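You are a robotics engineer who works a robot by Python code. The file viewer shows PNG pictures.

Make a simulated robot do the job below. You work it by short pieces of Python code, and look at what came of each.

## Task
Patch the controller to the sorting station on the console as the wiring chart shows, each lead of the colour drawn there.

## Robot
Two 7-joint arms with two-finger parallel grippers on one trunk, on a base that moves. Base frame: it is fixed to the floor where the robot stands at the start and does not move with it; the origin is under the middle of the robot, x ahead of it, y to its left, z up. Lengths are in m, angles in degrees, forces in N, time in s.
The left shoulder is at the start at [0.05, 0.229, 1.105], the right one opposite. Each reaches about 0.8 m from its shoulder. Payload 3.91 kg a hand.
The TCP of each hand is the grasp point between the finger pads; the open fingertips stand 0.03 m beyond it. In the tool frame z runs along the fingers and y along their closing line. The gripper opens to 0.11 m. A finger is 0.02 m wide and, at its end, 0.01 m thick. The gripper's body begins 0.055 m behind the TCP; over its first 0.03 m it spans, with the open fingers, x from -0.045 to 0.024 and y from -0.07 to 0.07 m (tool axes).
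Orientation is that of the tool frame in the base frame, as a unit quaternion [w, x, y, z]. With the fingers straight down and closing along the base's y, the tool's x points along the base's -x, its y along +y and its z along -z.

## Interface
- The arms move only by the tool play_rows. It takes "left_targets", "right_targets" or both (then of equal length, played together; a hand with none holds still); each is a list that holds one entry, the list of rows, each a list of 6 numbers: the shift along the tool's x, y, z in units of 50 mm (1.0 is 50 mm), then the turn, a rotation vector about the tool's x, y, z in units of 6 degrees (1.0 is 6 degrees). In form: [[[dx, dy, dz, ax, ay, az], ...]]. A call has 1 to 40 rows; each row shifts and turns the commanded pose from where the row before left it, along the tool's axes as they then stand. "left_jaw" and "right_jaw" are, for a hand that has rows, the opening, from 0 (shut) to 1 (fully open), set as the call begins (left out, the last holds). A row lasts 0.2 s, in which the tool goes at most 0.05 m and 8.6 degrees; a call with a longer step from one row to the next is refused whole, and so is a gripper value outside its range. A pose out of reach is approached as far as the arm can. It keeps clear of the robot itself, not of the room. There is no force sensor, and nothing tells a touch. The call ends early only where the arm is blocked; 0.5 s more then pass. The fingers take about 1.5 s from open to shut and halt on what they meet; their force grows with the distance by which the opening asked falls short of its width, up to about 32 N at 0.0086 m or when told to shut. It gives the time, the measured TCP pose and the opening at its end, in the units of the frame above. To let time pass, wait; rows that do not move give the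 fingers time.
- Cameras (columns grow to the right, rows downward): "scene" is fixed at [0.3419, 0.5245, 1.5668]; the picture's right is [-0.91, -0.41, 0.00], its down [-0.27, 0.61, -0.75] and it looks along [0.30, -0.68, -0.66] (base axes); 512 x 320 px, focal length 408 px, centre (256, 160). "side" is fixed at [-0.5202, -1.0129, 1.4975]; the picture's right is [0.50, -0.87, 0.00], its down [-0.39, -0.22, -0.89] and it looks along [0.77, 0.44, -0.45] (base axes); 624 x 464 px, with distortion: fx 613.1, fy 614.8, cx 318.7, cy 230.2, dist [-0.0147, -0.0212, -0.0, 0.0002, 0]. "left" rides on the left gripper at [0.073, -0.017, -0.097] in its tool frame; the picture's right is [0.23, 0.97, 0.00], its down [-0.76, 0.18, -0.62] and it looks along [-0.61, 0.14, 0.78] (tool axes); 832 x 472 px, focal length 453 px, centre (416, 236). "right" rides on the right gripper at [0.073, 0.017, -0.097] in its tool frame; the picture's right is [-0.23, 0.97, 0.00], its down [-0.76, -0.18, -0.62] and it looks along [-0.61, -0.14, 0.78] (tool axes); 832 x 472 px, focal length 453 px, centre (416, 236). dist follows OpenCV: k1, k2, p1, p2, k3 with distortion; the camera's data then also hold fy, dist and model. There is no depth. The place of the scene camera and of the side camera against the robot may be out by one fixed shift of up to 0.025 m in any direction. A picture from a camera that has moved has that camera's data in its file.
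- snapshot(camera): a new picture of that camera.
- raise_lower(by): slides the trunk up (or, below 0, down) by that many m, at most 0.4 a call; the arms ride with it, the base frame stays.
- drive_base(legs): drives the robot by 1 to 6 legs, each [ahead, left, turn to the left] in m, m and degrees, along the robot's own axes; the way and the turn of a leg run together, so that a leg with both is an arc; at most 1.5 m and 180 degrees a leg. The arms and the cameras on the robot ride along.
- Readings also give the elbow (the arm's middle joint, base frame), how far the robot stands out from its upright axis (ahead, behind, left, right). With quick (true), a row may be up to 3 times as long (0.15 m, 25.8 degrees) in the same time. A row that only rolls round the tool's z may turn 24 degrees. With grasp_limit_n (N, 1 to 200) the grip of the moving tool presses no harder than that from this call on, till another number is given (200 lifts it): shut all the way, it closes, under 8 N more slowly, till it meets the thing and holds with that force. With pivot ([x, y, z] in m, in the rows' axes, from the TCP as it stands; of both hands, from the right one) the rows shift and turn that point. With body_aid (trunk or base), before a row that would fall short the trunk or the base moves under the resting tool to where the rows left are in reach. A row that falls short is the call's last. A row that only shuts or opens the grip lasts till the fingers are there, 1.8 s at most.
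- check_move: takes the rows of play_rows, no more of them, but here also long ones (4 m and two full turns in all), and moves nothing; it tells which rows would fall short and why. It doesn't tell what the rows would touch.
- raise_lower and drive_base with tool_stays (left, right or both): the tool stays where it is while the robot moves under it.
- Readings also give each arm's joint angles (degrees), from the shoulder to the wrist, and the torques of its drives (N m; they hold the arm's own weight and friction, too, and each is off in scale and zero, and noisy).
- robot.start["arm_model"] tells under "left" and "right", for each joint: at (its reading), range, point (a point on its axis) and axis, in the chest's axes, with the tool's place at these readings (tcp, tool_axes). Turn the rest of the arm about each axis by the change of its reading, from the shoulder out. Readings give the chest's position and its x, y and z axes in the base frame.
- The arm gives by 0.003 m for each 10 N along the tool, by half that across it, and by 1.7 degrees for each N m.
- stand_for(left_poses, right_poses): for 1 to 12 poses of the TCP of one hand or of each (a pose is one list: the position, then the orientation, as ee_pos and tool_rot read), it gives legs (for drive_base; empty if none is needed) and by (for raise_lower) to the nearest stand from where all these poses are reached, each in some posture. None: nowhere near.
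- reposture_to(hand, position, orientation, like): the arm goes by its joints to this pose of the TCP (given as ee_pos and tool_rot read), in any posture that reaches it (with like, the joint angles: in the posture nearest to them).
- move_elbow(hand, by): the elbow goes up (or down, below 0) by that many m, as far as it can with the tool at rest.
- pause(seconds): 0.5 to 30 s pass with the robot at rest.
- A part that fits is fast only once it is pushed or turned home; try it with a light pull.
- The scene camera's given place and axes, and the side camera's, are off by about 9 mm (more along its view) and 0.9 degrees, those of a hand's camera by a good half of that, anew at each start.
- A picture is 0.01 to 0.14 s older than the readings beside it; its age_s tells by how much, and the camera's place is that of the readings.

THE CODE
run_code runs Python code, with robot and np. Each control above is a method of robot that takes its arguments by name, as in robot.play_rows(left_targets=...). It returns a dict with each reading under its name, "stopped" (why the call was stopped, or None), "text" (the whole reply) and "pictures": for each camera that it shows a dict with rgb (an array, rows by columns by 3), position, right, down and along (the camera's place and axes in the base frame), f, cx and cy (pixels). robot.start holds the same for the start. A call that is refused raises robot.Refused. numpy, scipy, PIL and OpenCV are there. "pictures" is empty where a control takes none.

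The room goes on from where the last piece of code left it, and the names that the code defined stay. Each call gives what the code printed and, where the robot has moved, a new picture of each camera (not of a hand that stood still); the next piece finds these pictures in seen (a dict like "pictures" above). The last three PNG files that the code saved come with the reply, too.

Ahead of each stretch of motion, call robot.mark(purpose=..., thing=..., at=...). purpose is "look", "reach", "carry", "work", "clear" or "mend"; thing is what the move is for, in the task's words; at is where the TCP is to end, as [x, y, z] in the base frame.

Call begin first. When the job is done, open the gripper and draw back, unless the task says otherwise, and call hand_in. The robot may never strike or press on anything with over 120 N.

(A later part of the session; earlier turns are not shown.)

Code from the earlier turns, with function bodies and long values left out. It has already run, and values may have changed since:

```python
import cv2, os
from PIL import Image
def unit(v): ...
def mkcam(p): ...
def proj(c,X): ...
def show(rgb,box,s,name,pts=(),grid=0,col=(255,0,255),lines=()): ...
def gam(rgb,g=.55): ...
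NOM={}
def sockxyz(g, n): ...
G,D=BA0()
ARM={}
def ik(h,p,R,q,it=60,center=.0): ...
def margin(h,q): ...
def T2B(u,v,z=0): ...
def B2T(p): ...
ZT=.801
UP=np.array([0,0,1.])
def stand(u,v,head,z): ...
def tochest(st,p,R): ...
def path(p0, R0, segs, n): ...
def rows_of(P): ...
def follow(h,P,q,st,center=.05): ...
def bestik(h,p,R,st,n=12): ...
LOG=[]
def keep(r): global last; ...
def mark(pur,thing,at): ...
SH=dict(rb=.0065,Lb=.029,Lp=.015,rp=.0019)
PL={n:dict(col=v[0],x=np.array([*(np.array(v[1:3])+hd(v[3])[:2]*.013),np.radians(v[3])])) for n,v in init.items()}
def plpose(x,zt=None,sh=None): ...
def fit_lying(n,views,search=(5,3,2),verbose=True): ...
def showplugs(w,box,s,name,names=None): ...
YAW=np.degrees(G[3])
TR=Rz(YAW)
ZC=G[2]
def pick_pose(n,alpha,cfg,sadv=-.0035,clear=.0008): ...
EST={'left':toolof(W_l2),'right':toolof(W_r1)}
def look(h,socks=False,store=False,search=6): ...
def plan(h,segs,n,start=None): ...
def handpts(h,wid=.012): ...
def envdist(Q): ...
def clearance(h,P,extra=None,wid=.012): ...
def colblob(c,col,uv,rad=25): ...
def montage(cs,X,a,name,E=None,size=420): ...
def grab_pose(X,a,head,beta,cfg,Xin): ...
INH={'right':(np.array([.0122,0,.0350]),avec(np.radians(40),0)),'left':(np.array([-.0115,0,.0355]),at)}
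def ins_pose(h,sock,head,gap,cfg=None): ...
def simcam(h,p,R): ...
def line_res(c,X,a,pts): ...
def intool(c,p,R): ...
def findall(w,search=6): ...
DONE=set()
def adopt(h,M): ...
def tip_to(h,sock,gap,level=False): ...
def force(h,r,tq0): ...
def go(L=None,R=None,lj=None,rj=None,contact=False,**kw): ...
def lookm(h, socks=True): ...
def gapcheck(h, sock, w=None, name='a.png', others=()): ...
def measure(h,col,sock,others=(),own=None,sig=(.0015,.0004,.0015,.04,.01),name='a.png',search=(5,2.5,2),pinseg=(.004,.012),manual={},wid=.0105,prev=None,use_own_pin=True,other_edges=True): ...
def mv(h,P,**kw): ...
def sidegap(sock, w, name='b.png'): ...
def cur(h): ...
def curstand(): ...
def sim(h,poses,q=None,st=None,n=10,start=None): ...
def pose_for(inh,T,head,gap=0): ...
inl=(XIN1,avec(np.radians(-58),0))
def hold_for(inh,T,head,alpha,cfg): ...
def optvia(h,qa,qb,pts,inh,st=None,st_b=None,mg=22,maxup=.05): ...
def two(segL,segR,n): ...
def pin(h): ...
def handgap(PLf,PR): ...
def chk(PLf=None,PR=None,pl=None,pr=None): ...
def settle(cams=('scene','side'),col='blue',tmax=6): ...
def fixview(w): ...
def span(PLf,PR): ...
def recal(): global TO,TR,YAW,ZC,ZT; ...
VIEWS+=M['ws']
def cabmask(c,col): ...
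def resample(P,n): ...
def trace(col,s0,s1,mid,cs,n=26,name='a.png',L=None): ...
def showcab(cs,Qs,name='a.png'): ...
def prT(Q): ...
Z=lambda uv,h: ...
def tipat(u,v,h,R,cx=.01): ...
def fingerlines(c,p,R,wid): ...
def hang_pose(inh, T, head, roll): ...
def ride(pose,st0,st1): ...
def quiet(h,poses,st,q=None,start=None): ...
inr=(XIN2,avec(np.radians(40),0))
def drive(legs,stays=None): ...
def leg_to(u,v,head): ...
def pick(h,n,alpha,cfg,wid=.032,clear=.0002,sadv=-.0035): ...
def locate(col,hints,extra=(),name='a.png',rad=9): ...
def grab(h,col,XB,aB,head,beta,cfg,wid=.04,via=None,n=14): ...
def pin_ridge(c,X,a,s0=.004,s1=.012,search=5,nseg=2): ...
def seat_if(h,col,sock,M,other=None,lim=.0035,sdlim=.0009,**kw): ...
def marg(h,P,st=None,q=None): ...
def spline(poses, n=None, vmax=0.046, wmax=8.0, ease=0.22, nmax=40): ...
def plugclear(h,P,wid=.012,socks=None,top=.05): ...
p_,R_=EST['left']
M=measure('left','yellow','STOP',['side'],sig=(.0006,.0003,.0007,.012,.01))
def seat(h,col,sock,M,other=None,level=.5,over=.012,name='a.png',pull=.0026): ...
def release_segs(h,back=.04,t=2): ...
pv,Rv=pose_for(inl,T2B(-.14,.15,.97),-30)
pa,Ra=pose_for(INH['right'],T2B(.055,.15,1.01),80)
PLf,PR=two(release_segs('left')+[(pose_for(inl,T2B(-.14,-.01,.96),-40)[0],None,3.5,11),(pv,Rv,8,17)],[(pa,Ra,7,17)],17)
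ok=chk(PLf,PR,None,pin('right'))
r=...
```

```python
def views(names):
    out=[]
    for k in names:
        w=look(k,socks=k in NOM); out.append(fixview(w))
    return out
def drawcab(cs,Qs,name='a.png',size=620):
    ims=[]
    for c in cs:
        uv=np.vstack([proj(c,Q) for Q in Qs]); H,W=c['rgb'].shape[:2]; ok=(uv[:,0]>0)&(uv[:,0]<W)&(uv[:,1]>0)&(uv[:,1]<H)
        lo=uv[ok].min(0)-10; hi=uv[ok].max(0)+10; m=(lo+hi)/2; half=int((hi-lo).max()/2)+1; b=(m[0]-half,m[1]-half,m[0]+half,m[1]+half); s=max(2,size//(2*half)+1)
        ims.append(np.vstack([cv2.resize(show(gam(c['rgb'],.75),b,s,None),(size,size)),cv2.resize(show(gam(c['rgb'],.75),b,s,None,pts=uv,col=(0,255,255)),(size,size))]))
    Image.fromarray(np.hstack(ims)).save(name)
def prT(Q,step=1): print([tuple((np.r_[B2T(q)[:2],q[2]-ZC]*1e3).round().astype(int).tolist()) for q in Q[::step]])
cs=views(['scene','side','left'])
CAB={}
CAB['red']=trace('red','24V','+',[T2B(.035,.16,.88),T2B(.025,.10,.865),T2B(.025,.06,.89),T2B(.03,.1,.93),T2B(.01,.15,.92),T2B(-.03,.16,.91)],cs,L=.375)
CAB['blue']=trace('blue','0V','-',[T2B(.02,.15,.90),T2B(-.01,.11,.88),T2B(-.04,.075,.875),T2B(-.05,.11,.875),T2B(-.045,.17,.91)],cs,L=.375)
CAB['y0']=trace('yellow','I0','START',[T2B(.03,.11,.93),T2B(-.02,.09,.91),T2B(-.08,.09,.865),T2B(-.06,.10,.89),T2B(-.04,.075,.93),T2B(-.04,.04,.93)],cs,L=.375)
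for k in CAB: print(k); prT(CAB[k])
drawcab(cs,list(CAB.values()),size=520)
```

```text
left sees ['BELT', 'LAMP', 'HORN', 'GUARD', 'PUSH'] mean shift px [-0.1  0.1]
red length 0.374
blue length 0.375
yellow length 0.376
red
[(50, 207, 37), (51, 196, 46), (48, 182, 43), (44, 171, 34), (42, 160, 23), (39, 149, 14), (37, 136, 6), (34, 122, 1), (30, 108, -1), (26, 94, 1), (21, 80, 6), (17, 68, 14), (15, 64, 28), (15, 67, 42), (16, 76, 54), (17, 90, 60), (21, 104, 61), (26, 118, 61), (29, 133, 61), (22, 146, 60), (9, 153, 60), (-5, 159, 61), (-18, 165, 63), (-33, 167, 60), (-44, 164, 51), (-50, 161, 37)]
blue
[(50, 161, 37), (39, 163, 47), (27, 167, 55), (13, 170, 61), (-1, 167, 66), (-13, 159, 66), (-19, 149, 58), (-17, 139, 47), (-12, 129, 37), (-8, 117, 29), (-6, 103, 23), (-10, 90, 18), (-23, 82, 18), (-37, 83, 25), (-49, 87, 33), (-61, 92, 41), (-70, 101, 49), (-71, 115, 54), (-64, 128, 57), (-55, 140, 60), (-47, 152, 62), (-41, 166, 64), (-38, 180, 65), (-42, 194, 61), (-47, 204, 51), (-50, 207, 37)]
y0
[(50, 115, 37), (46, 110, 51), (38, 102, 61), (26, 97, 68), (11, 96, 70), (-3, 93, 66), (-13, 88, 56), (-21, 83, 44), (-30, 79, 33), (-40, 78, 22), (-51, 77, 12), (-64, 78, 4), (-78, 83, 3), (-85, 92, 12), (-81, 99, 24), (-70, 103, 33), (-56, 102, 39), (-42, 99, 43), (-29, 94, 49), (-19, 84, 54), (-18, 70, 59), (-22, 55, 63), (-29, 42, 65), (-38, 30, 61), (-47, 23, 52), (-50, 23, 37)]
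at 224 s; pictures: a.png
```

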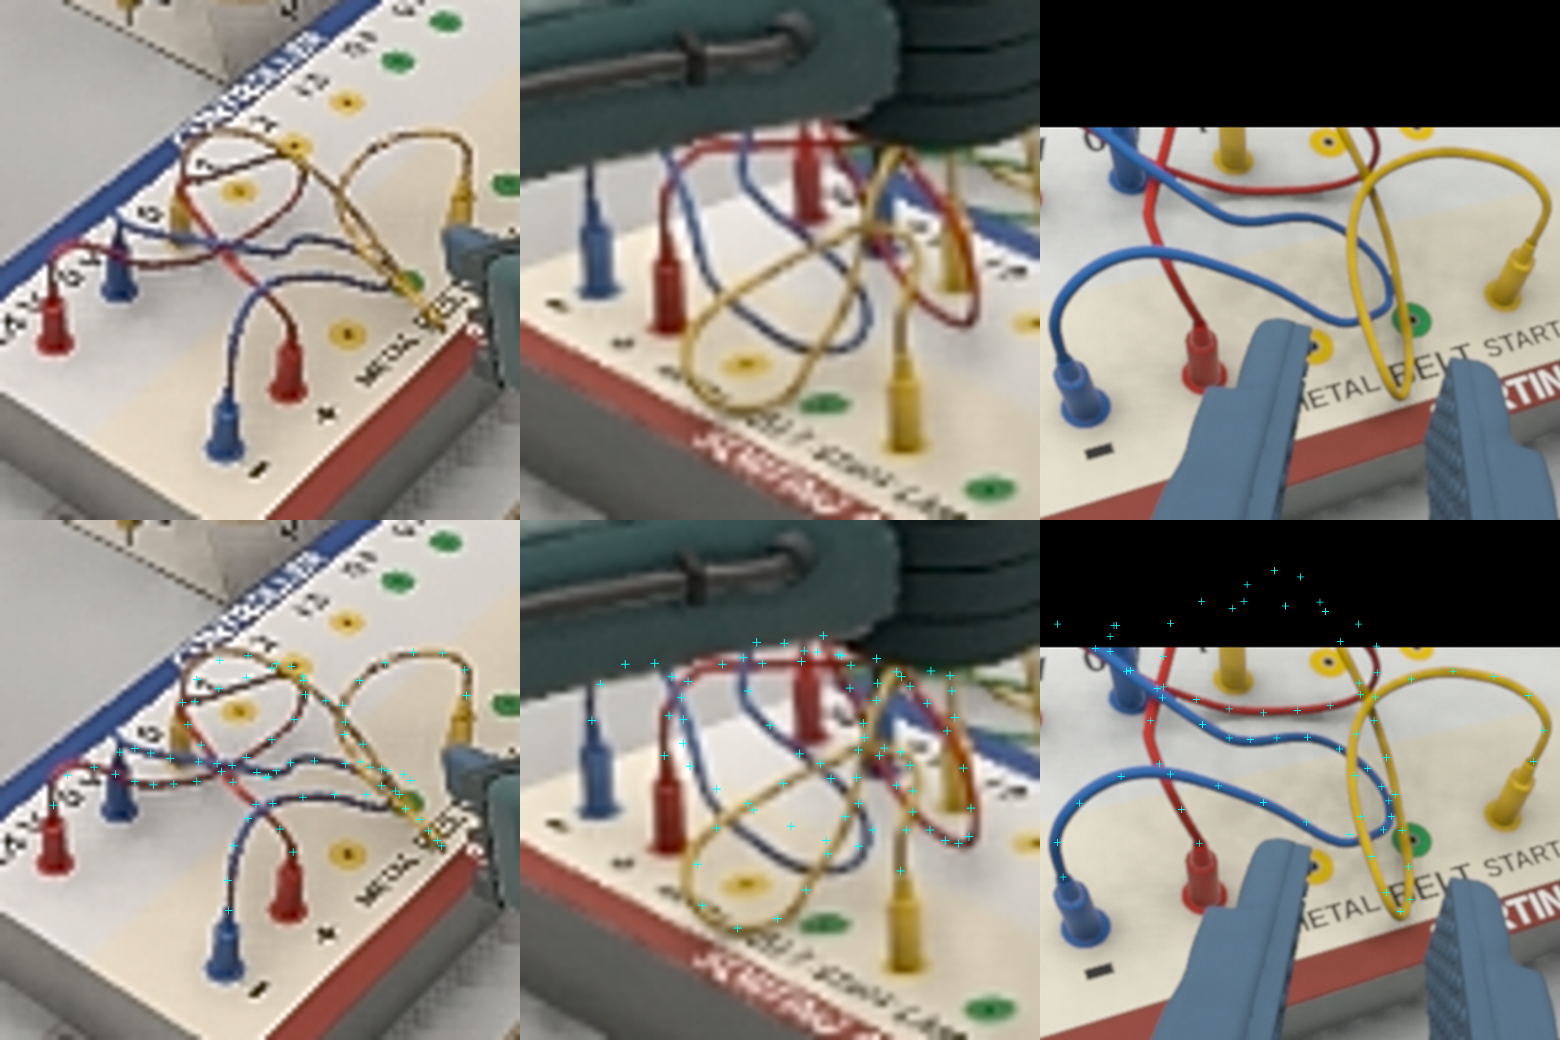

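```python
inh=INH['right']; ph,Rh=ins_pose('right','I1',85,SH['Lp']+.004)
P=spline([EST['right'],pose_for(inh,T2B(.07,.085,.945),84),pose_for(inh,T2B(.064,.064,.888),85),(ph,Rh)],n=14)
t=robot.check_move(right_targets=[rows_of(P+[ins_pose('right','I1',85,-.013)])])['text']; print(t,plugclear('right',P,top=.06))
if chk(None,P,None,pin('right')) and t=='every row is in reach':
    mark('carry','yellow plug to I1',ph); r=mv('right',P)
    M=measure('right','yellow','I1',['scene'],sig=(.0006,.0003,.0007,.012,.01))
    show(gam(look('scene')['c']['rgb'],.8),(200,90,380,230),6,'b.png')
```

```text
every row is in reach {'START': 30.3, 'I0': 33.9}
right 14 rows {('pin', 'console'): (4.0, 14)}
hands apart 0.137
every row is in reach
right t 227.4 off mm [-1.5  0.1  0.1] deg [ 0.16 -0.15 -0.02] w 0.0103 q [74.5, 47.2, -75.3, 69.2, -68.6, 64.3, 123.5] chest z 1.1072
   right sees ['I1'] mean shift px [-3.5 -1.5]
   scene sees ['I1', 'I3', 'Q0', 'Q2', 'Q3', 'METAL', 'LAMP', 'PUSH'] mean shift px [0.1 0.1]
right I1 tip-socket (u,v,z) mm [-0.95 -0.57  4.37] sd [0.22 0.82 0.46] tilt(T) deg [ 0.8 -0. ]
   in hand [ 4.46 -0.16 36.98] [39.8 -0.7] tool off [-0.9  0.4  0.7] edges [19, 10] pins [[(147, 0.95, 0.12), (150, 0.95, 0.14)], [(23, 2.19, 1.05)]]
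at 227 s; pictures: scene, right, side, a.png, b.png
```

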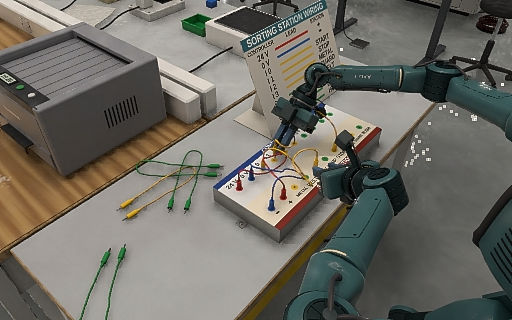

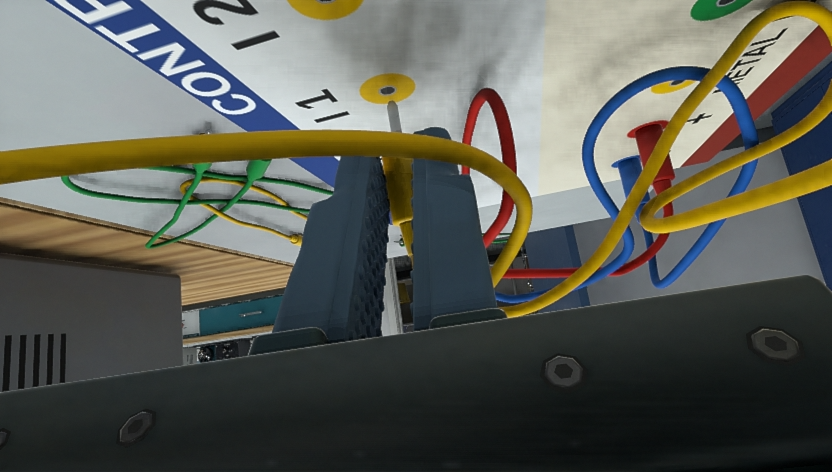

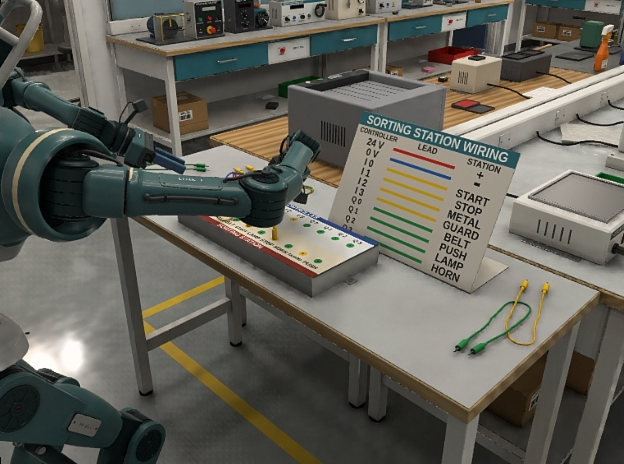

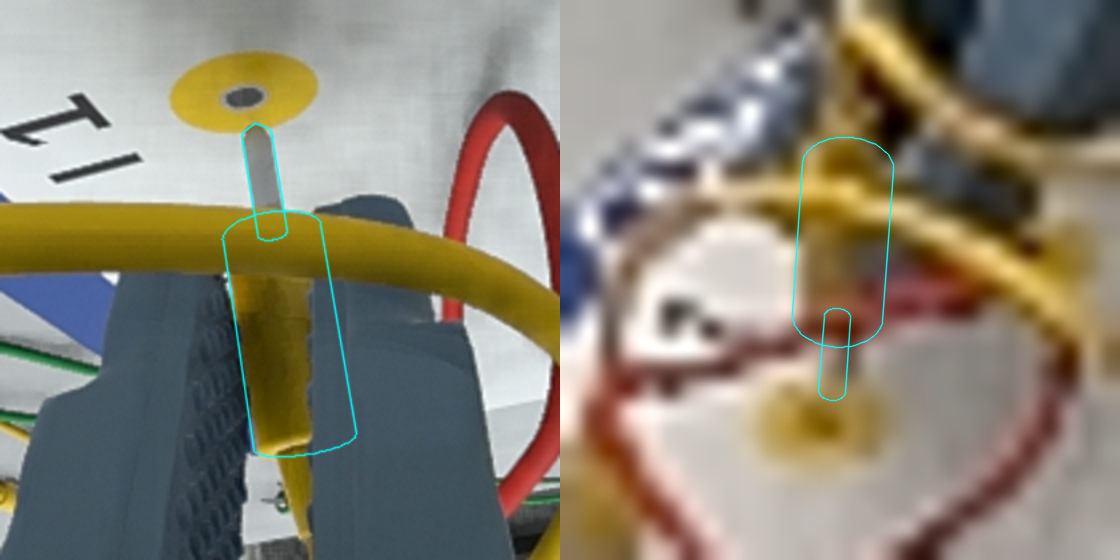

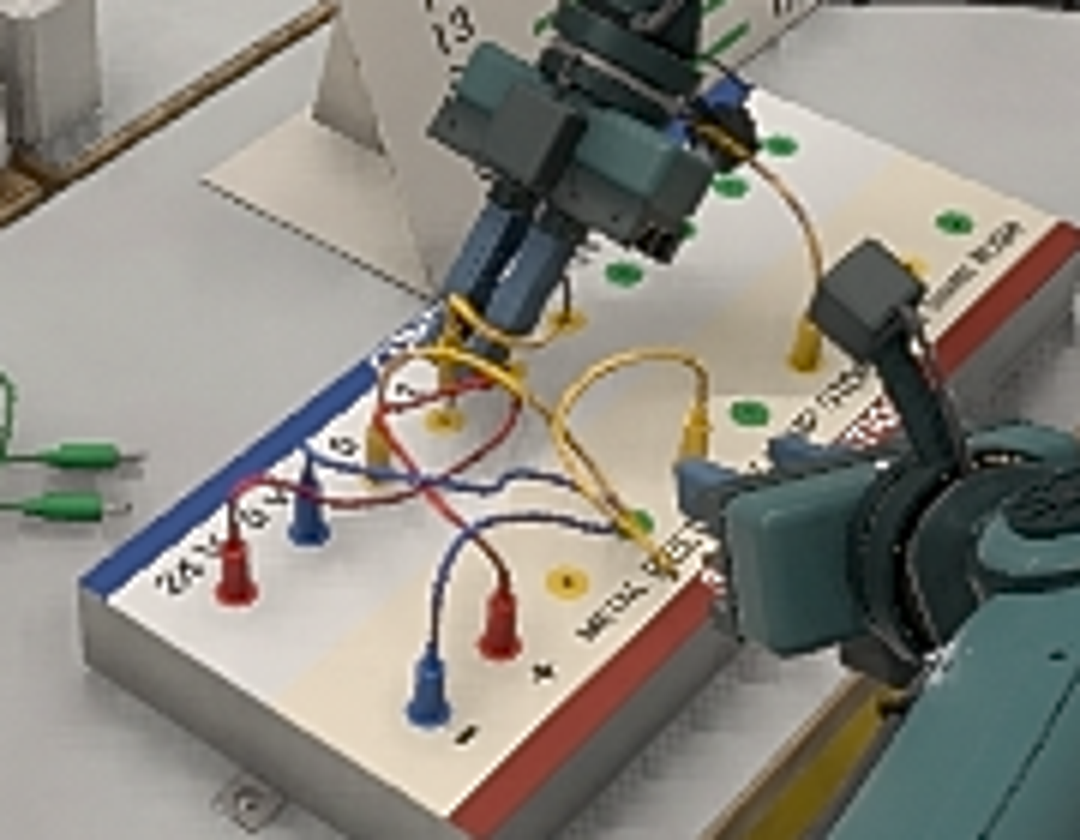

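```python
M=measure('right','yellow','I1',[],sig=(.0004,.0003,.0005,.01,.01),prev=(np.array([.0035,.0001,.0375]),inh[1]),name=None)
print(seat_if('right','yellow','I1',M,sdlim=.0012))
```

```text
right sees ['I1'] mean shift px [-3.5 -1.5]
right I1 tip-socket (u,v,z) mm [-0.72  0.43  3.9 ] sd [0.28 1.09 0.64] tilt(T) deg [0.7 0.1]
   in hand [ 4.13 -0.28 37.64] [39.6 -0.7] tool off [-0.7  0.7  0.5] edges [17] pins [[(149, 0.96, 0.09), (152, 0.95, 0.13)]]
right t 228.7 off mm [ 1.1 -0.2  2. ] deg [ 0.26 -0.13 -0.21] w 0.0103 q [73.9, 46.4, -75.2, 67.5, -68.2, 64.4, 122.3] chest z 1.1078
 in the mouth: lag mm 2.5 force [-0.2 -1.2 -3.6]
right t 230.0 off mm [ 0.  1. 11.] deg [ 1.11 -0.73 -0.2 ] w 0.0103 q [72.0, 46.3, -74.8, 67.0, -67.6, 62.7, 120.5] chest z 1.1085
 pressed: left to go mm -0.5 force [  3.2   0.2 -16.9]
   right sees ['I2', 'BELT'] mean shift px [-2.9 -1. ]
right I1 gap mm -0.14 lateral [0.54 0.54] by ['I2', 'BELT'] cost 5.5
right t 230.8 off mm [ 0.4  1.5 -2.6] deg [ 0.17 -0.06 -0.1 ] w 0.0103 q [72.6, 46.3, -75.2, 67.5, -68.3, 63.2, 121.6] chest z 1.1082
 pulled to 2.0 : rise mm 0.4 force [-2.7 -1.7  3.4]
   right sees ['I2', 'BELT'] mean shift px [-1.  -0.6]
right I1 gap mm -0.16 lateral [0.53 0.59] by ['I2', 'BELT'] cost 5.6
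True
at 231 s; pictures: scene, right, side, b.png
```

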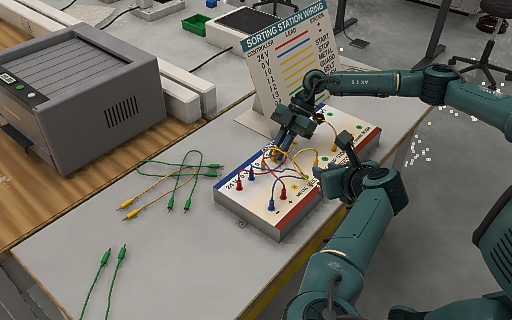

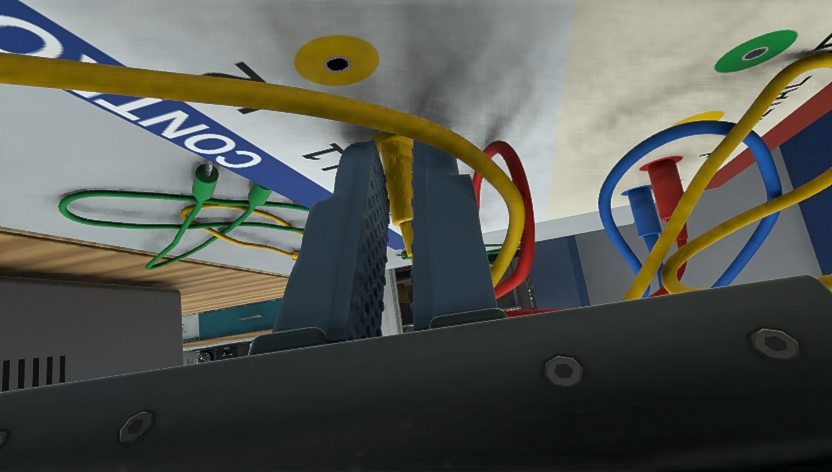

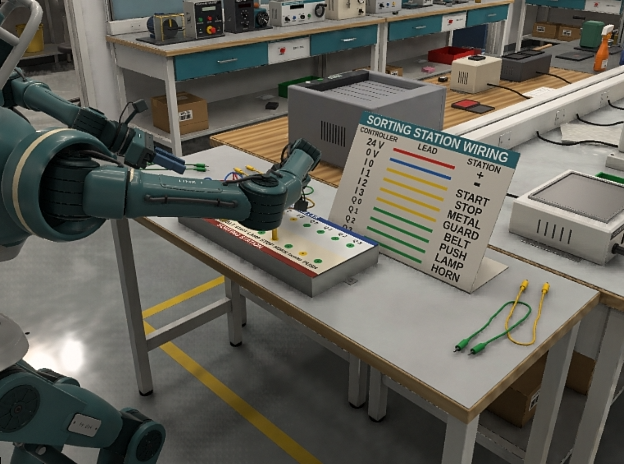

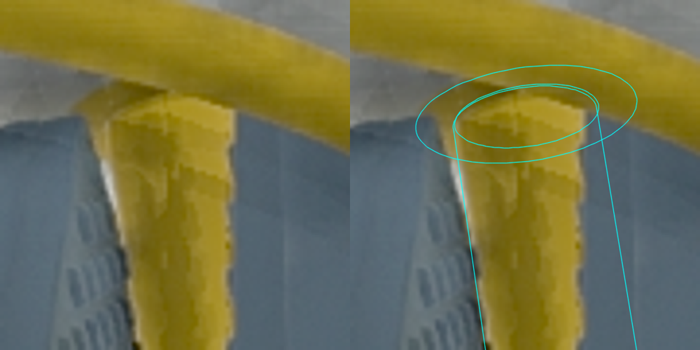

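```python
p,R=EST['right']; pe=p-R[:,2]*.075+TR@np.array([0,-.035,0])
P=plan('right',[(p-UP*.002,None,0,1),(p-UP*.002-R[:,2]*.05,None,2,7),(pe,None,4.5,10)],10)
if chk(None,P):
    mark('clear','yellow plug in I1',pe); r=go(R=P,rj=.021)
    show(gam(look('scene')['c']['rgb'],.8),(200,70,380,230),6,'b.png')
```

```text
right 10 rows {('finger', 'console'): (2.0, 1)}
hands apart 0.143
every row is in reach
right t 233.3 off mm [-0.9 -0.2 -1.3] deg [ 0.17 -0.06 -0.1 ] w 0.0215 q [76.5, 56.5, -72.0, 69.6, -64.5, 73.1, 118.0] chest z 1.1086
at 233 s; pictures: scene, right, side, b.png
```

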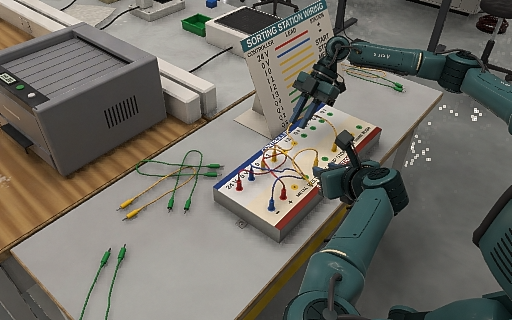

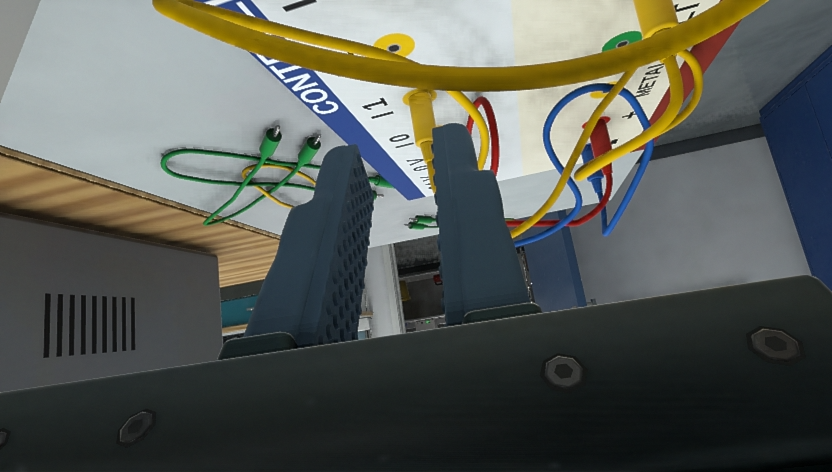

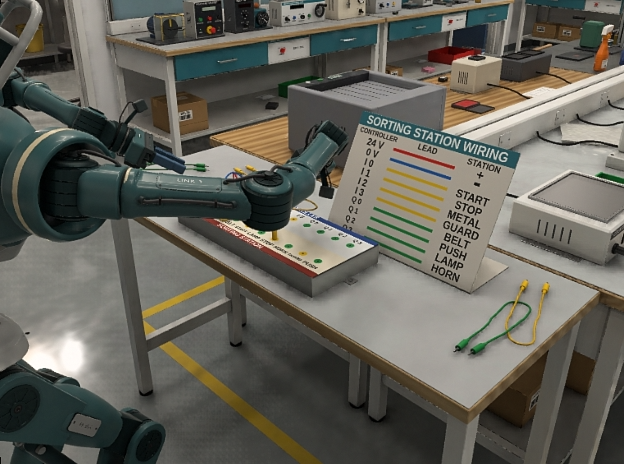

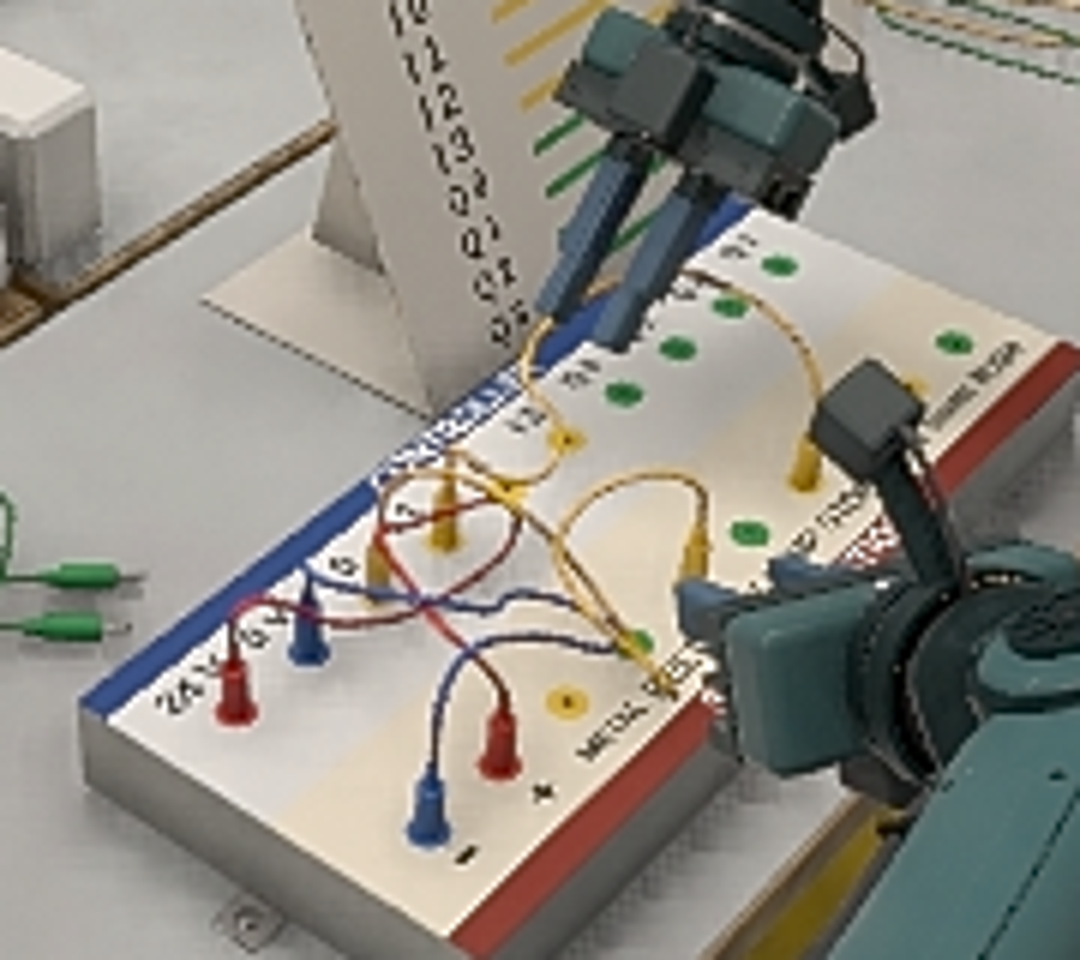

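```python
cs=views(['scene','right','side'])
def Tm(u,v,h): return T2B(u/1e3,v/1e3,ZC+h/1e3)
CAB['y1']=trace('yellow','I1','STOP',[Tm(30,50,45),Tm(30,20,30),Tm(60,10,22),Tm(100,0,30),Tm(100,-30,55),Tm(50,-50,70),Tm(-10,-60,80)],cs,L=.375)
prT(CAB['y1']); drawcab(cs,[CAB['y1']],size=520)
for n in('YL2a','YL2b','GL2a','GL2b','GL3a','GL3b','YR2a','YR2b','GRa','GRb'): print(n,B2T(plpose(PL[n]['x'])[0]).round(3),round(np.degrees(PL[n]['x'][2])-YAW))
```

```text
right sees ['I2', 'BELT'] mean shift px [-0.5 -0.2]
yellow length 0.371
[(50, 69, 37), (40, 58, 35), (29, 48, 30), (25, 34, 29), (27, 20, 29), (33, 6, 27), (43, -5, 24), (55, -14, 21), (67, -21, 19), (79, -29, 16), (92, -36, 14), (101, -46, 18), (94, -56, 26), (86, -65, 35), (77, -71, 45), (66, -73, 55), (54, -74, 64), (42, -77, 71), (28, -83, 73), (17, -91, 67), (6, -98, 60), (-7, -101, 53), (-21, -99, 49), (-33, -90, 49), (-42, -78, 46), (-50, -69, 37)]
YL2a [0.22  0.421 0.806] 87
YL2b [0.257 0.41  0.806] 91
GL2a [0.132 0.312 0.806] 124
GL2b [0.165 0.337 0.806] 129
GL3a [0.16  0.175 0.806] -136
GL3b [0.179 0.146 0.806] -134
YR2a [ 0.254 -0.526  0.806] 16
YR2b [ 0.276 -0.564  0.806] 17
GRa [-0.037 -0.552  0.806] 183
GRb [-0.025 -0.576  0.806] 173
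at 233 s; pictures: a.png
```

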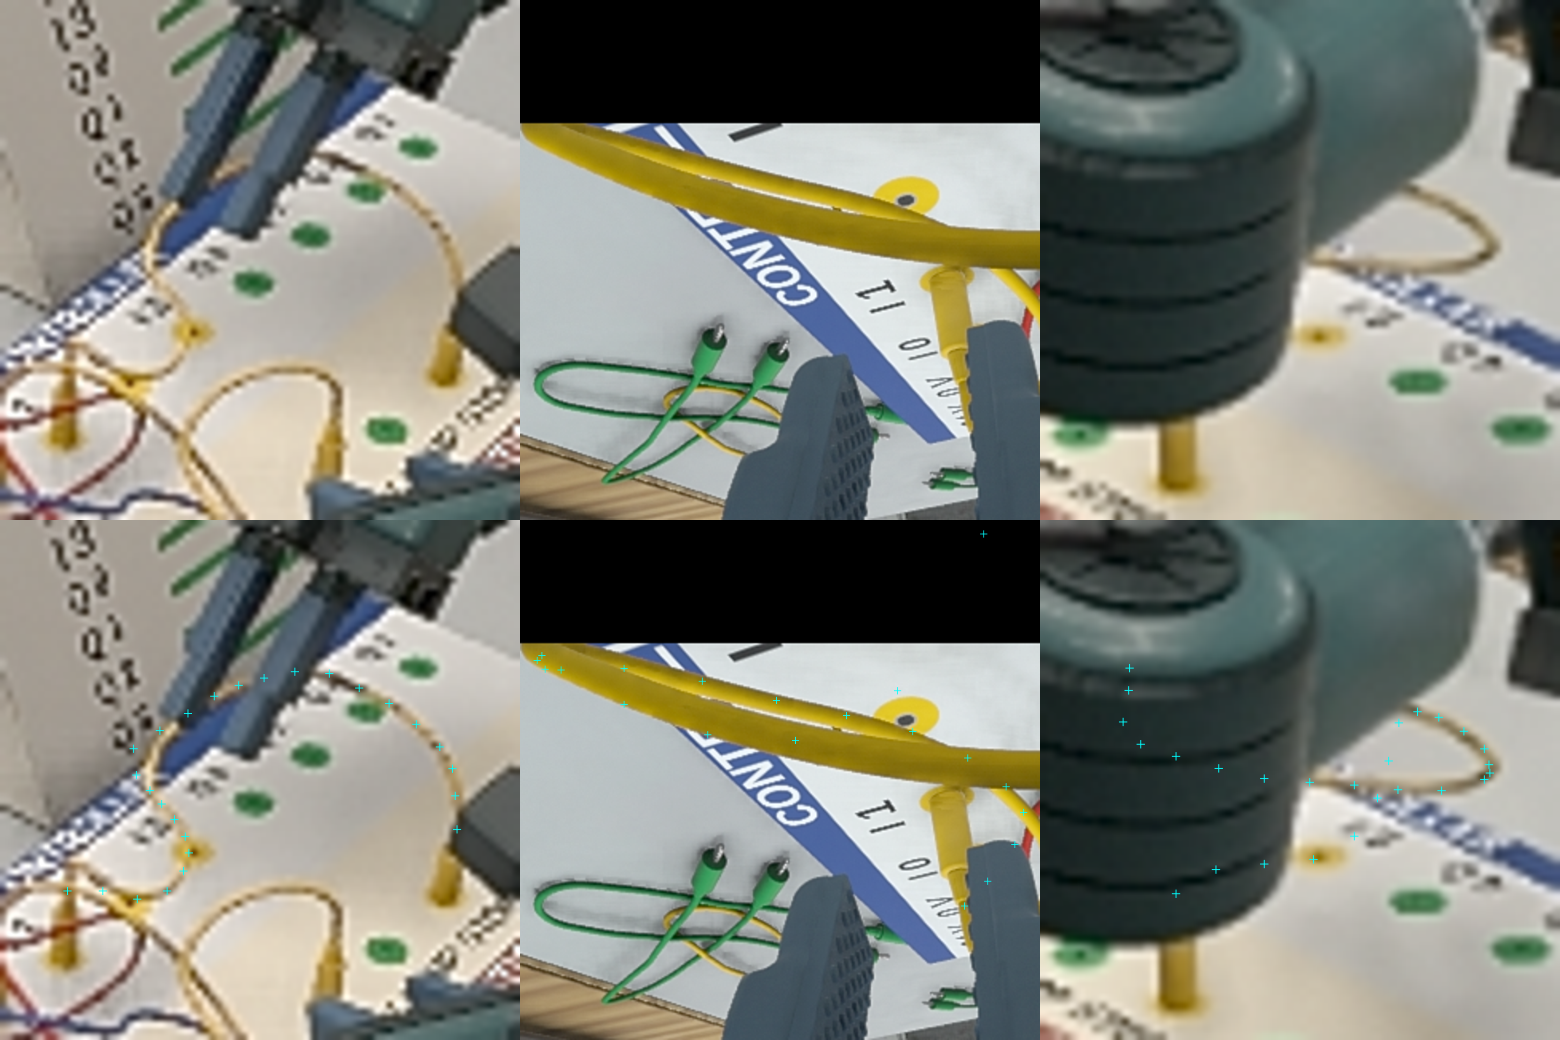

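```python
show(gam(cs[1]['rgb'],.8),(140,100,400,250),6,'a.png')
show(gam(cs[0]['rgb'],.9),(105,135,235,230),10,'b.png')
print(len(VIEWS),[(i,w['k']) for i,w in enumerate(VIEWS)])
cand=[]
X_=T2B(.21,.27,ZT)
for i,r_ in enumerate(LOG):
    for k,v in r_.get('pictures',{}).items():
        if k in NOM:
            c=mkcam(v); uv=proj(c,X_); d=((X_-c['t'])@c['R'])[2]
            if d>0 and 0<uv[0]<832 and 0<uv[1]<300: cand.append((round(float(np.linalg.norm(X_-c['t'])),2),i,k,uv.round().tolist()))
print(sorted(cand)[:10])
```

```text
16 [(0, 'scene'), (1, 'side'), (2, 'left'), (3, 'right'), (4, 'right'), (5, 'left'), (6, 'scene'), (7, 'left'), (8, 'right'), (9, 'left'), (10, 'right'), (11, 'left'), (12, 'left'), (13, 'right'), (14, 'right'), (15, 'left')]
[]
at 233 s; pictures: a.png, b.png
```

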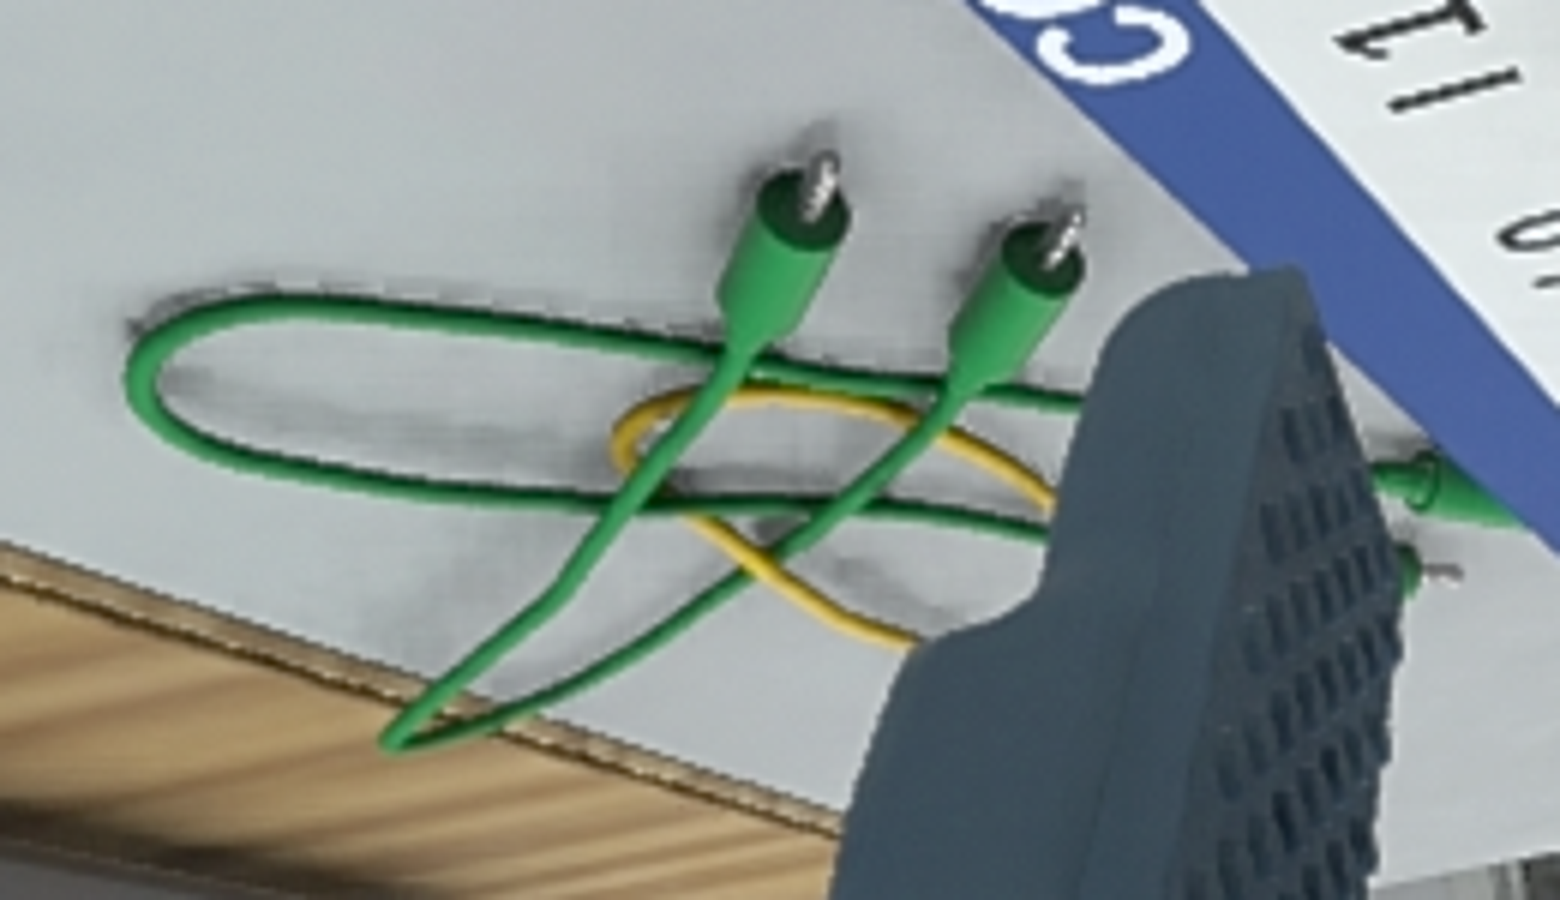

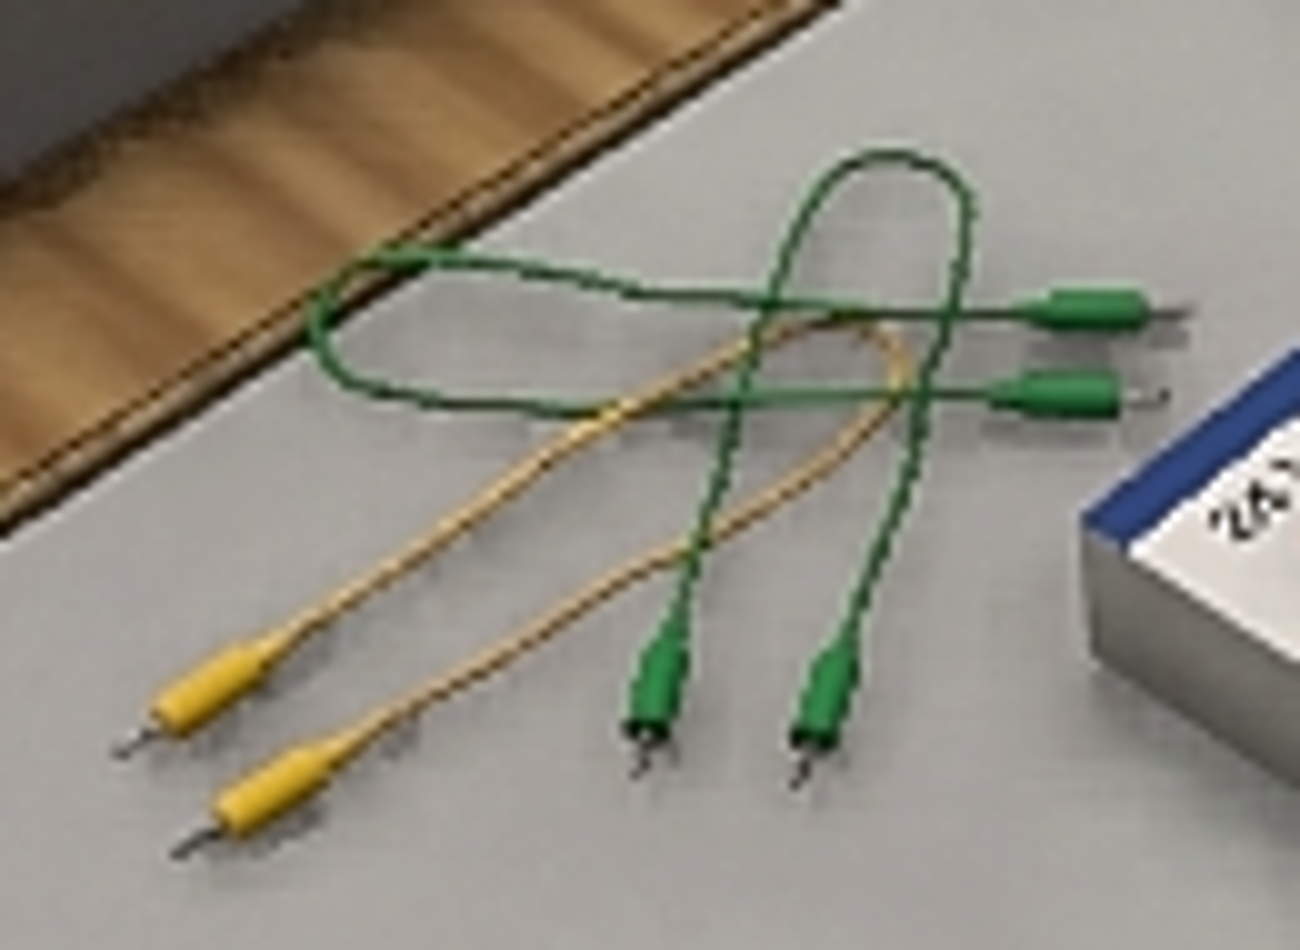

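```python
import time
for h in ARM: print(h,np.degrees(ARM[h]['lim']).round().tolist())
t0=time.time(); print(bestik('left',*pick_pose('YL2b',20,1),stand(-.48,.18,-15,1.106))); print(time.time()-t0)
```

```text
left [[-66.0, 170.0], [-23.0, 147.0], [-147.0, 147.0], [2.0, 144.0], [-164.0, 164.0], [-115.0, 115.0], [-172.0, 172.0]]
right [[-66.0, 170.0], [-23.0, 147.0], [-147.0, 147.0], [2.0, 144.0], [-164.0, 164.0], [-115.0, 115.0], [-172.0, 172.0]]
[]
0.6398277282714844
at 233 s; pictures: none, as the robot has not moved
```

```python
def bm(h,pose,st,seeds):
    best=(-99,None)
    for q0 in seeds:
        q,e=ik(h,*tochest(st,*pose),np.radians(q0),it=40,center=.15)
        m=margin(h,q) if e<.002 else -e*1e3
        if m>best[0] or best[1] is None: best=(m,q)
    return best
SL_ins=[[82,0,-105,84,-150,31,70],[40,40,-60,90,150,-30,100],[20,30,-30,100,0,-20,-120],[0,20,0,90,60,40,-150]]
SR_ins=[[72,46,-75,67,-68,63,121]]
SL_pick=[[60,20,-60,40,-90,80,0],[70,30,-90,40,-70,70,-60],[50,10,0,30,0,-60,-90],[90,0,-100,40,90,-70,100],[60,10,0,40,0,-70,90]]
inA=(np.array([-.0123,0,.0355]),unit(np.array([-.9,0,.42])))
out=[]
for u in(-.52,-.47,-.42,-.38):
  for v in(.12,.22):
    for hh in(-25,-10,5):
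        st=stand(u,v,hh,1.106)
        a=bm('left',pick_pose('YL2b',15,1),st,SL_pick); b=bm('left',pose_for(inA,'METAL',-40,-.012),st,SL_ins); c=bm('right',pose_for(inr,'I2',84,-.012),st,SR_ins)
        print(u,v,hh,[(round(x[0]),np.degrees(x[1]).round().astype(int).tolist()) for x in(a,b,c)])
```

```text
-0.52 0.12 -25 [(-36, [67, 29, 0, 25, -4, -93, 88]), (4, [-3, 58, -31, 140, -7, -50, -121]), (2, [80, -21, -78, 8, -67, 78, 93])]
-0.52 0.12 -10 [(-78, [81, 10, -6, 2, -7, -82, 91]), (14, [29, 48, -60, 130, 1, -49, -126]), (41, [75, 18, -79, 58, -70, 67, 117])]
-0.52 0.12 5 [(-132, [82, -6, -8, 2, -8, -81, 94]), (26, [50, 34, -79, 118, 8, -44, -126]), (46, [72, 44, -78, 80, -71, 60, 126])]
-0.52 0.22 -25 [(-32, [82, 22, -97, 6, 85, -83, 102]), (13, [19, 40, -51, 131, -9, -64, -125]), (-11, [81, -14, -78, 3, -64, 85, 83])]
-0.52 0.22 -10 [(-84, [82, 2, -6, 2, -8, -84, 100]), (24, [38, 29, -69, 120, -3, -60, -125]), (42, [75, 26, -77, 54, -66, 73, 106])]
-0.52 0.22 5 [(-141, [82, -13, -8, 2, -8, -83, 103]), (36, [51, 16, -82, 108, 3, -52, -123]), (48, [69, 54, -74, 76, -65, 67, 113])]
-0.47 0.12 -25 [(32, [82, 45, -97, 34, -97, 83, -72]), (-22, [38, 70, -86, 144, 155, 64, 88]), (24, [76, 1, -82, 53, -70, 68, 114])]
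-0.47 0.12 -10 [(-33, [81, 10, -6, 2, -8, -83, 92]), (6, [20, 47, -58, 138, -6, -55, -126]), (46, [74, 27, -81, 76, -73, 62, 126])]
-0.47 0.12 5 [(-87, [81, -6, -9, 2, -7, -82, 94]), (17, [42, 36, -77, 127, 2, -50, -126]), (39, [70, 52, -79, 94, -74, 56, 133])]
-0.47 0.22 -25 [(30, [83, 34, -99, 32, -96, 85, -64]), (7, [13, 36, -53, 137, -18, -69, -126]), (32, [77, 9, -80, 48, -66, 75, 103])]
-0.47 0.22 -10 [(-39, [81, 1, -6, 2, -9, -85, 101]), (17, [31, 27, -69, 127, -10, -66, -126]), (46, [73, 36, -78, 73, -68, 69, 114])]
-0.47 0.22 5 [(-96, [81, -14, -9, 2, -8, -84, 103]), (28, [45, 16, -82, 116, -3, -59, -124]), (53, [67, 62, -75, 91, -66, 62, 118])]
-0.42 0.12 -25 [(30, [83, 58, -97, 61, -100, 85, -59]), (-66, [22, 66, -82, 144, 146, 71, 83]), (34, [75, 11, -84, 73, -73, 64, 124])]
-0.42 0.12 -10 [(31, [84, 26, -99, 33, -97, 84, -70]), (0, [46, 51, -95, 144, 160, 66, 78]), (38, [73, 34, -82, 91, -76, 58, 134])]
-0.42 0.12 5 [(-41, [81, -6, -10, 2, -7, -83, 94]), (9, [34, 37, -77, 135, -5, -56, -127]), (32, [69, 58, -80, 107, -78, 52, 140])]
-0.42 0.22 -25 [(29, [86, 47, -101, 60, -97, 86, -49]), (3, [22, 37, -72, 141, 154, 81, 65]), (43, [75, 20, -81, 69, -68, 70, 112])]
-0.42 0.22 -10 [(23, [83, 13, -99, 25, -97, 86, -65]), (12, [24, 25, -71, 132, -18, -71, -128]), (50, [71, 45, -78, 88, -70, 65, 120])]
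-0.42 0.22 5 [(-50, [82, -14, -90, 2, -108, 84, -76]), (21, [38, 16, -83, 123, -9, -66, -125]), (41, [65, 70, -75, 103, -67, 58, 122])]
-0.38 0.12 -25 [(29, [83, 65, -97, 76, -102, 86, -52]), (-85, [10, 61, -80, 144, 136, 75, 78]), (41, [74, 18, -85, 85, -76, 61, 130])]
-0.38 0.12 -10 [(31, [86, 37, -102, 56, -98, 84, -58]), (-35, [32, 50, -89, 144, 153, 70, 71]), (32, [72, 39, -83, 102, -80, 56, 140])]
-0.38 0.12 5 [(-4, [80, -6, -12, 3, -4, -84, 94]), (4, [28, 37, -78, 140, -12, -60, -128]), (26, [68, 62, -81, 116, -82, 50, 146])]
-0.38 0.22 -25 [(28, [86, 53, -101, 75, -98, 87, -41]), (1, [11, 31, -71, 143, 144, 82, 58]), (48, [74, 28, -82, 82, -69, 67, 117])]
-0.38 0.22 -10 [(29, [87, 25, -103, 52, -95, 86, -50]), (8, [23, 23, -78, 136, 155, 77, 55]), (45, [69, 51, -78, 99, -71, 62, 124])]
-0.38 0.22 5 [(-14, [82, -14, -95, 3, -102, 85, -75]), (16, [32, 15, -85, 128, -15, -70, -127]), (32, [63, 76, -76, 112, -68, 54, 124])]
at 233 s; pictures: none, as the robot has not moved
```

```python
wsc=look('scene'); 
for n in('YL2a','YL2b','GL2a','GL2b','GL3a','GL3b'): fit_lying(n,[wsc,cs[1]])
pg,Rg=pick_pose('YL2b',27,1); pre=pg-Rg[:,2]*.07; print(B2T(pg))
for s_ in[(-.42,.17,-10),(-.41,.15,-10),(-.43,.15,-15),(-.45,.14,-20),(-.39,.14,-3),(-.44,.12,-18)]:
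    st=stand(*s_,1.106); hi_=(pre+UP*.03,Rg); p_,R_=ride(hi_,st,curstand())
    Q,E=follow('left',path(*EST['left'],[(p_,R_,0,12)],12),cur('left'),curstand(),center=.06)
    print(s_,round(E.max(),4),round(min(margin('left',x) for x in Q)),B2T(p_).round(2),quiet('left',[(pre,Rg),(pg,Rg),(pg+UP*.2,Rg)],st,q=Q[-1],start=hi_))
```

```text
YL2a [0.8681 0.0656] 70.1 moved [-0.9 -0.6] [(21, 0.25), (0, 0)]
YL2b [0.9018 0.0463] 72.6 moved [-0.3  0.7] [(20, 0.23), (0, 0)]
GL2a [ 0.7545 -0.0156] 103.5 moved [-0.2 -0.6] [(19, 0.31), (25, 1.05)]
GL2b [ 0.7926 -0.0014] 113.9 moved [-1.1 -0.8] [(18, 0.14), (10, 0.55)]
GL3a [ 0.7437 -0.1556] -149.3 moved [-1.1 -0.8] [(17, 0.45), (41, 0.2)]
GL3b [ 0.7537 -0.1886] -149.0 moved [-1.4 -0.6] [(18, 0.27), (42, 0.15)]
[0.2561 0.3849 0.8324]
(-0.42, 0.17, -10) 0.0 20 [-0.06  0.58  0.93] [([91, 13, -108, 32, -99, 93, -63], 0.0, 19), ([84, 15, -106, 29, -103, 87, -65], 0.0, 21), ([103, 16, -105, 31, -99, 104, -72], 0.0, 11)]
(-0.41, 0.15, -10) 0.0 20 [-0.08  0.59  0.93] [([93, 20, -109, 42, -98, 93, -60], 0.0, 20), ([85, 22, -107, 39, -102, 87, -61], 0.0, 22), ([105, 22, -107, 40, -97, 104, -69], 0.0, 11)]
(-0.43, 0.15, -15) 0.0 20 [-0.11  0.64  0.93] [([92, 26, -109, 42, -99, 93, -61], 0.0, 20), ([85, 27, -106, 39, -103, 87, -62], 0.0, 22), ([105, 28, -107, 40, -99, 104, -70], 0.0, 11)]
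(-0.45, 0.14, -20) 0.0 20 [-0.14  0.71  0.93] [([92, 33, -108, 42, -100, 93, -62], 0.0, 20), ([84, 34, -105, 39, -103, 86, -64], 0.0, 22), ([106, 35, -107, 40, -102, 104, -72], 0.0, 11)]
(-0.39, 0.14, -3) 0.0 20 [-0.05  0.53  0.93] [([92, 11, -109, 37, -98, 93, -62], 0.0, 20), ([85, 13, -107, 34, -103, 87, -64], 0.0, 22), ([104, 13, -106, 35, -98, 103, -72], 0.0, 12)]
(-0.44, 0.12, -18) 0.0 20 [-0.14  0.7   0.93] [([93, 34, -108, 45, -101, 92, -62], 0.0, 21), ([85, 35, -106, 41, -104, 86, -64], 0.0, 23), ([106, 35, -107, 42, -101, 104, -73], 0.0, 11)]
at 233 s; pictures: none, as the robot has not moved
```

```python
SP=(-.41,.15,-10); st=stand(*SP,curstand()[0][2]); hi_=(pre+UP*.03,Rg); p_,R_=ride(hi_,st,curstand())
pw,Rw=pose_for(inr,T2B(-.04,-.05,1.01),72)
PLf,PR=two([(p_,R_,0,20)],[(EST['right'][0]+UP*.06,None,0,7),(pw,Rw,3,14)],20)
print('after drive right at',B2T(ride((pw,Rw),curstand(),st)[0]),clearance('right',[ride((pw,Rw),curstand(),st)]),leg_to(*SP))
if chk(PLf,PR):
    mark('reach','yellow lead for I2-METAL',pg); r=go(L=PLf,R=PR,lj=.032,rj=.04); r=drive([leg_to(*SP)])
    w=look('left'); fit_lying('YL2b',[w],search=(10,5,3,2)); fit_lying('YL2a',[w],search=(10,5,3,2)); showplugs(w,(200,0,700,330),3,'a.png',['YL2a','YL2b'])
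```

```text
after drive right at [ 0.0075 -0.2538  1.0434] {} [0.188, 0.0172, -25.55]
left 20 rows {}
right 20 rows {}
hands apart 0.192
every row is in reach
left t 238.0 off mm [ 2.  -0.1 -0.2] deg [ 0.06 -0.12  0.  ] w 0.0314 q [99.6, 17.8, -123.2, 42.3, -84.8, 90.3, -60.6] chest z 1.1091
right t 238.0 off mm [0.2 0.2 0.6] deg [-0.17 -0.21  0.23] w 0.0404 q [85.2, 76.2, -69.7, 100.1, -67.1, 71.6, 146.8] chest z 1.1091
t 239.9 stand T [-0.408  0.146  1.108] heading -10.1 L [0.259 0.346 0.923] R [ 0.008 -0.26   1.044] [85.2, 76.2, -69.7, 100.2, -67.1, 71.6, 146.8] [0.686, 0.295, 0.378, 0.587]
YL2b [0.9021 0.0466] 73.9 moved [0.3 0.3] [(94, 0.57)]
YL2a [0.8687 0.0663] 72.2 moved [0.5 0.7] [(88, 0.6)]
at 240 s; pictures: scene, right, left, side, a.png
```

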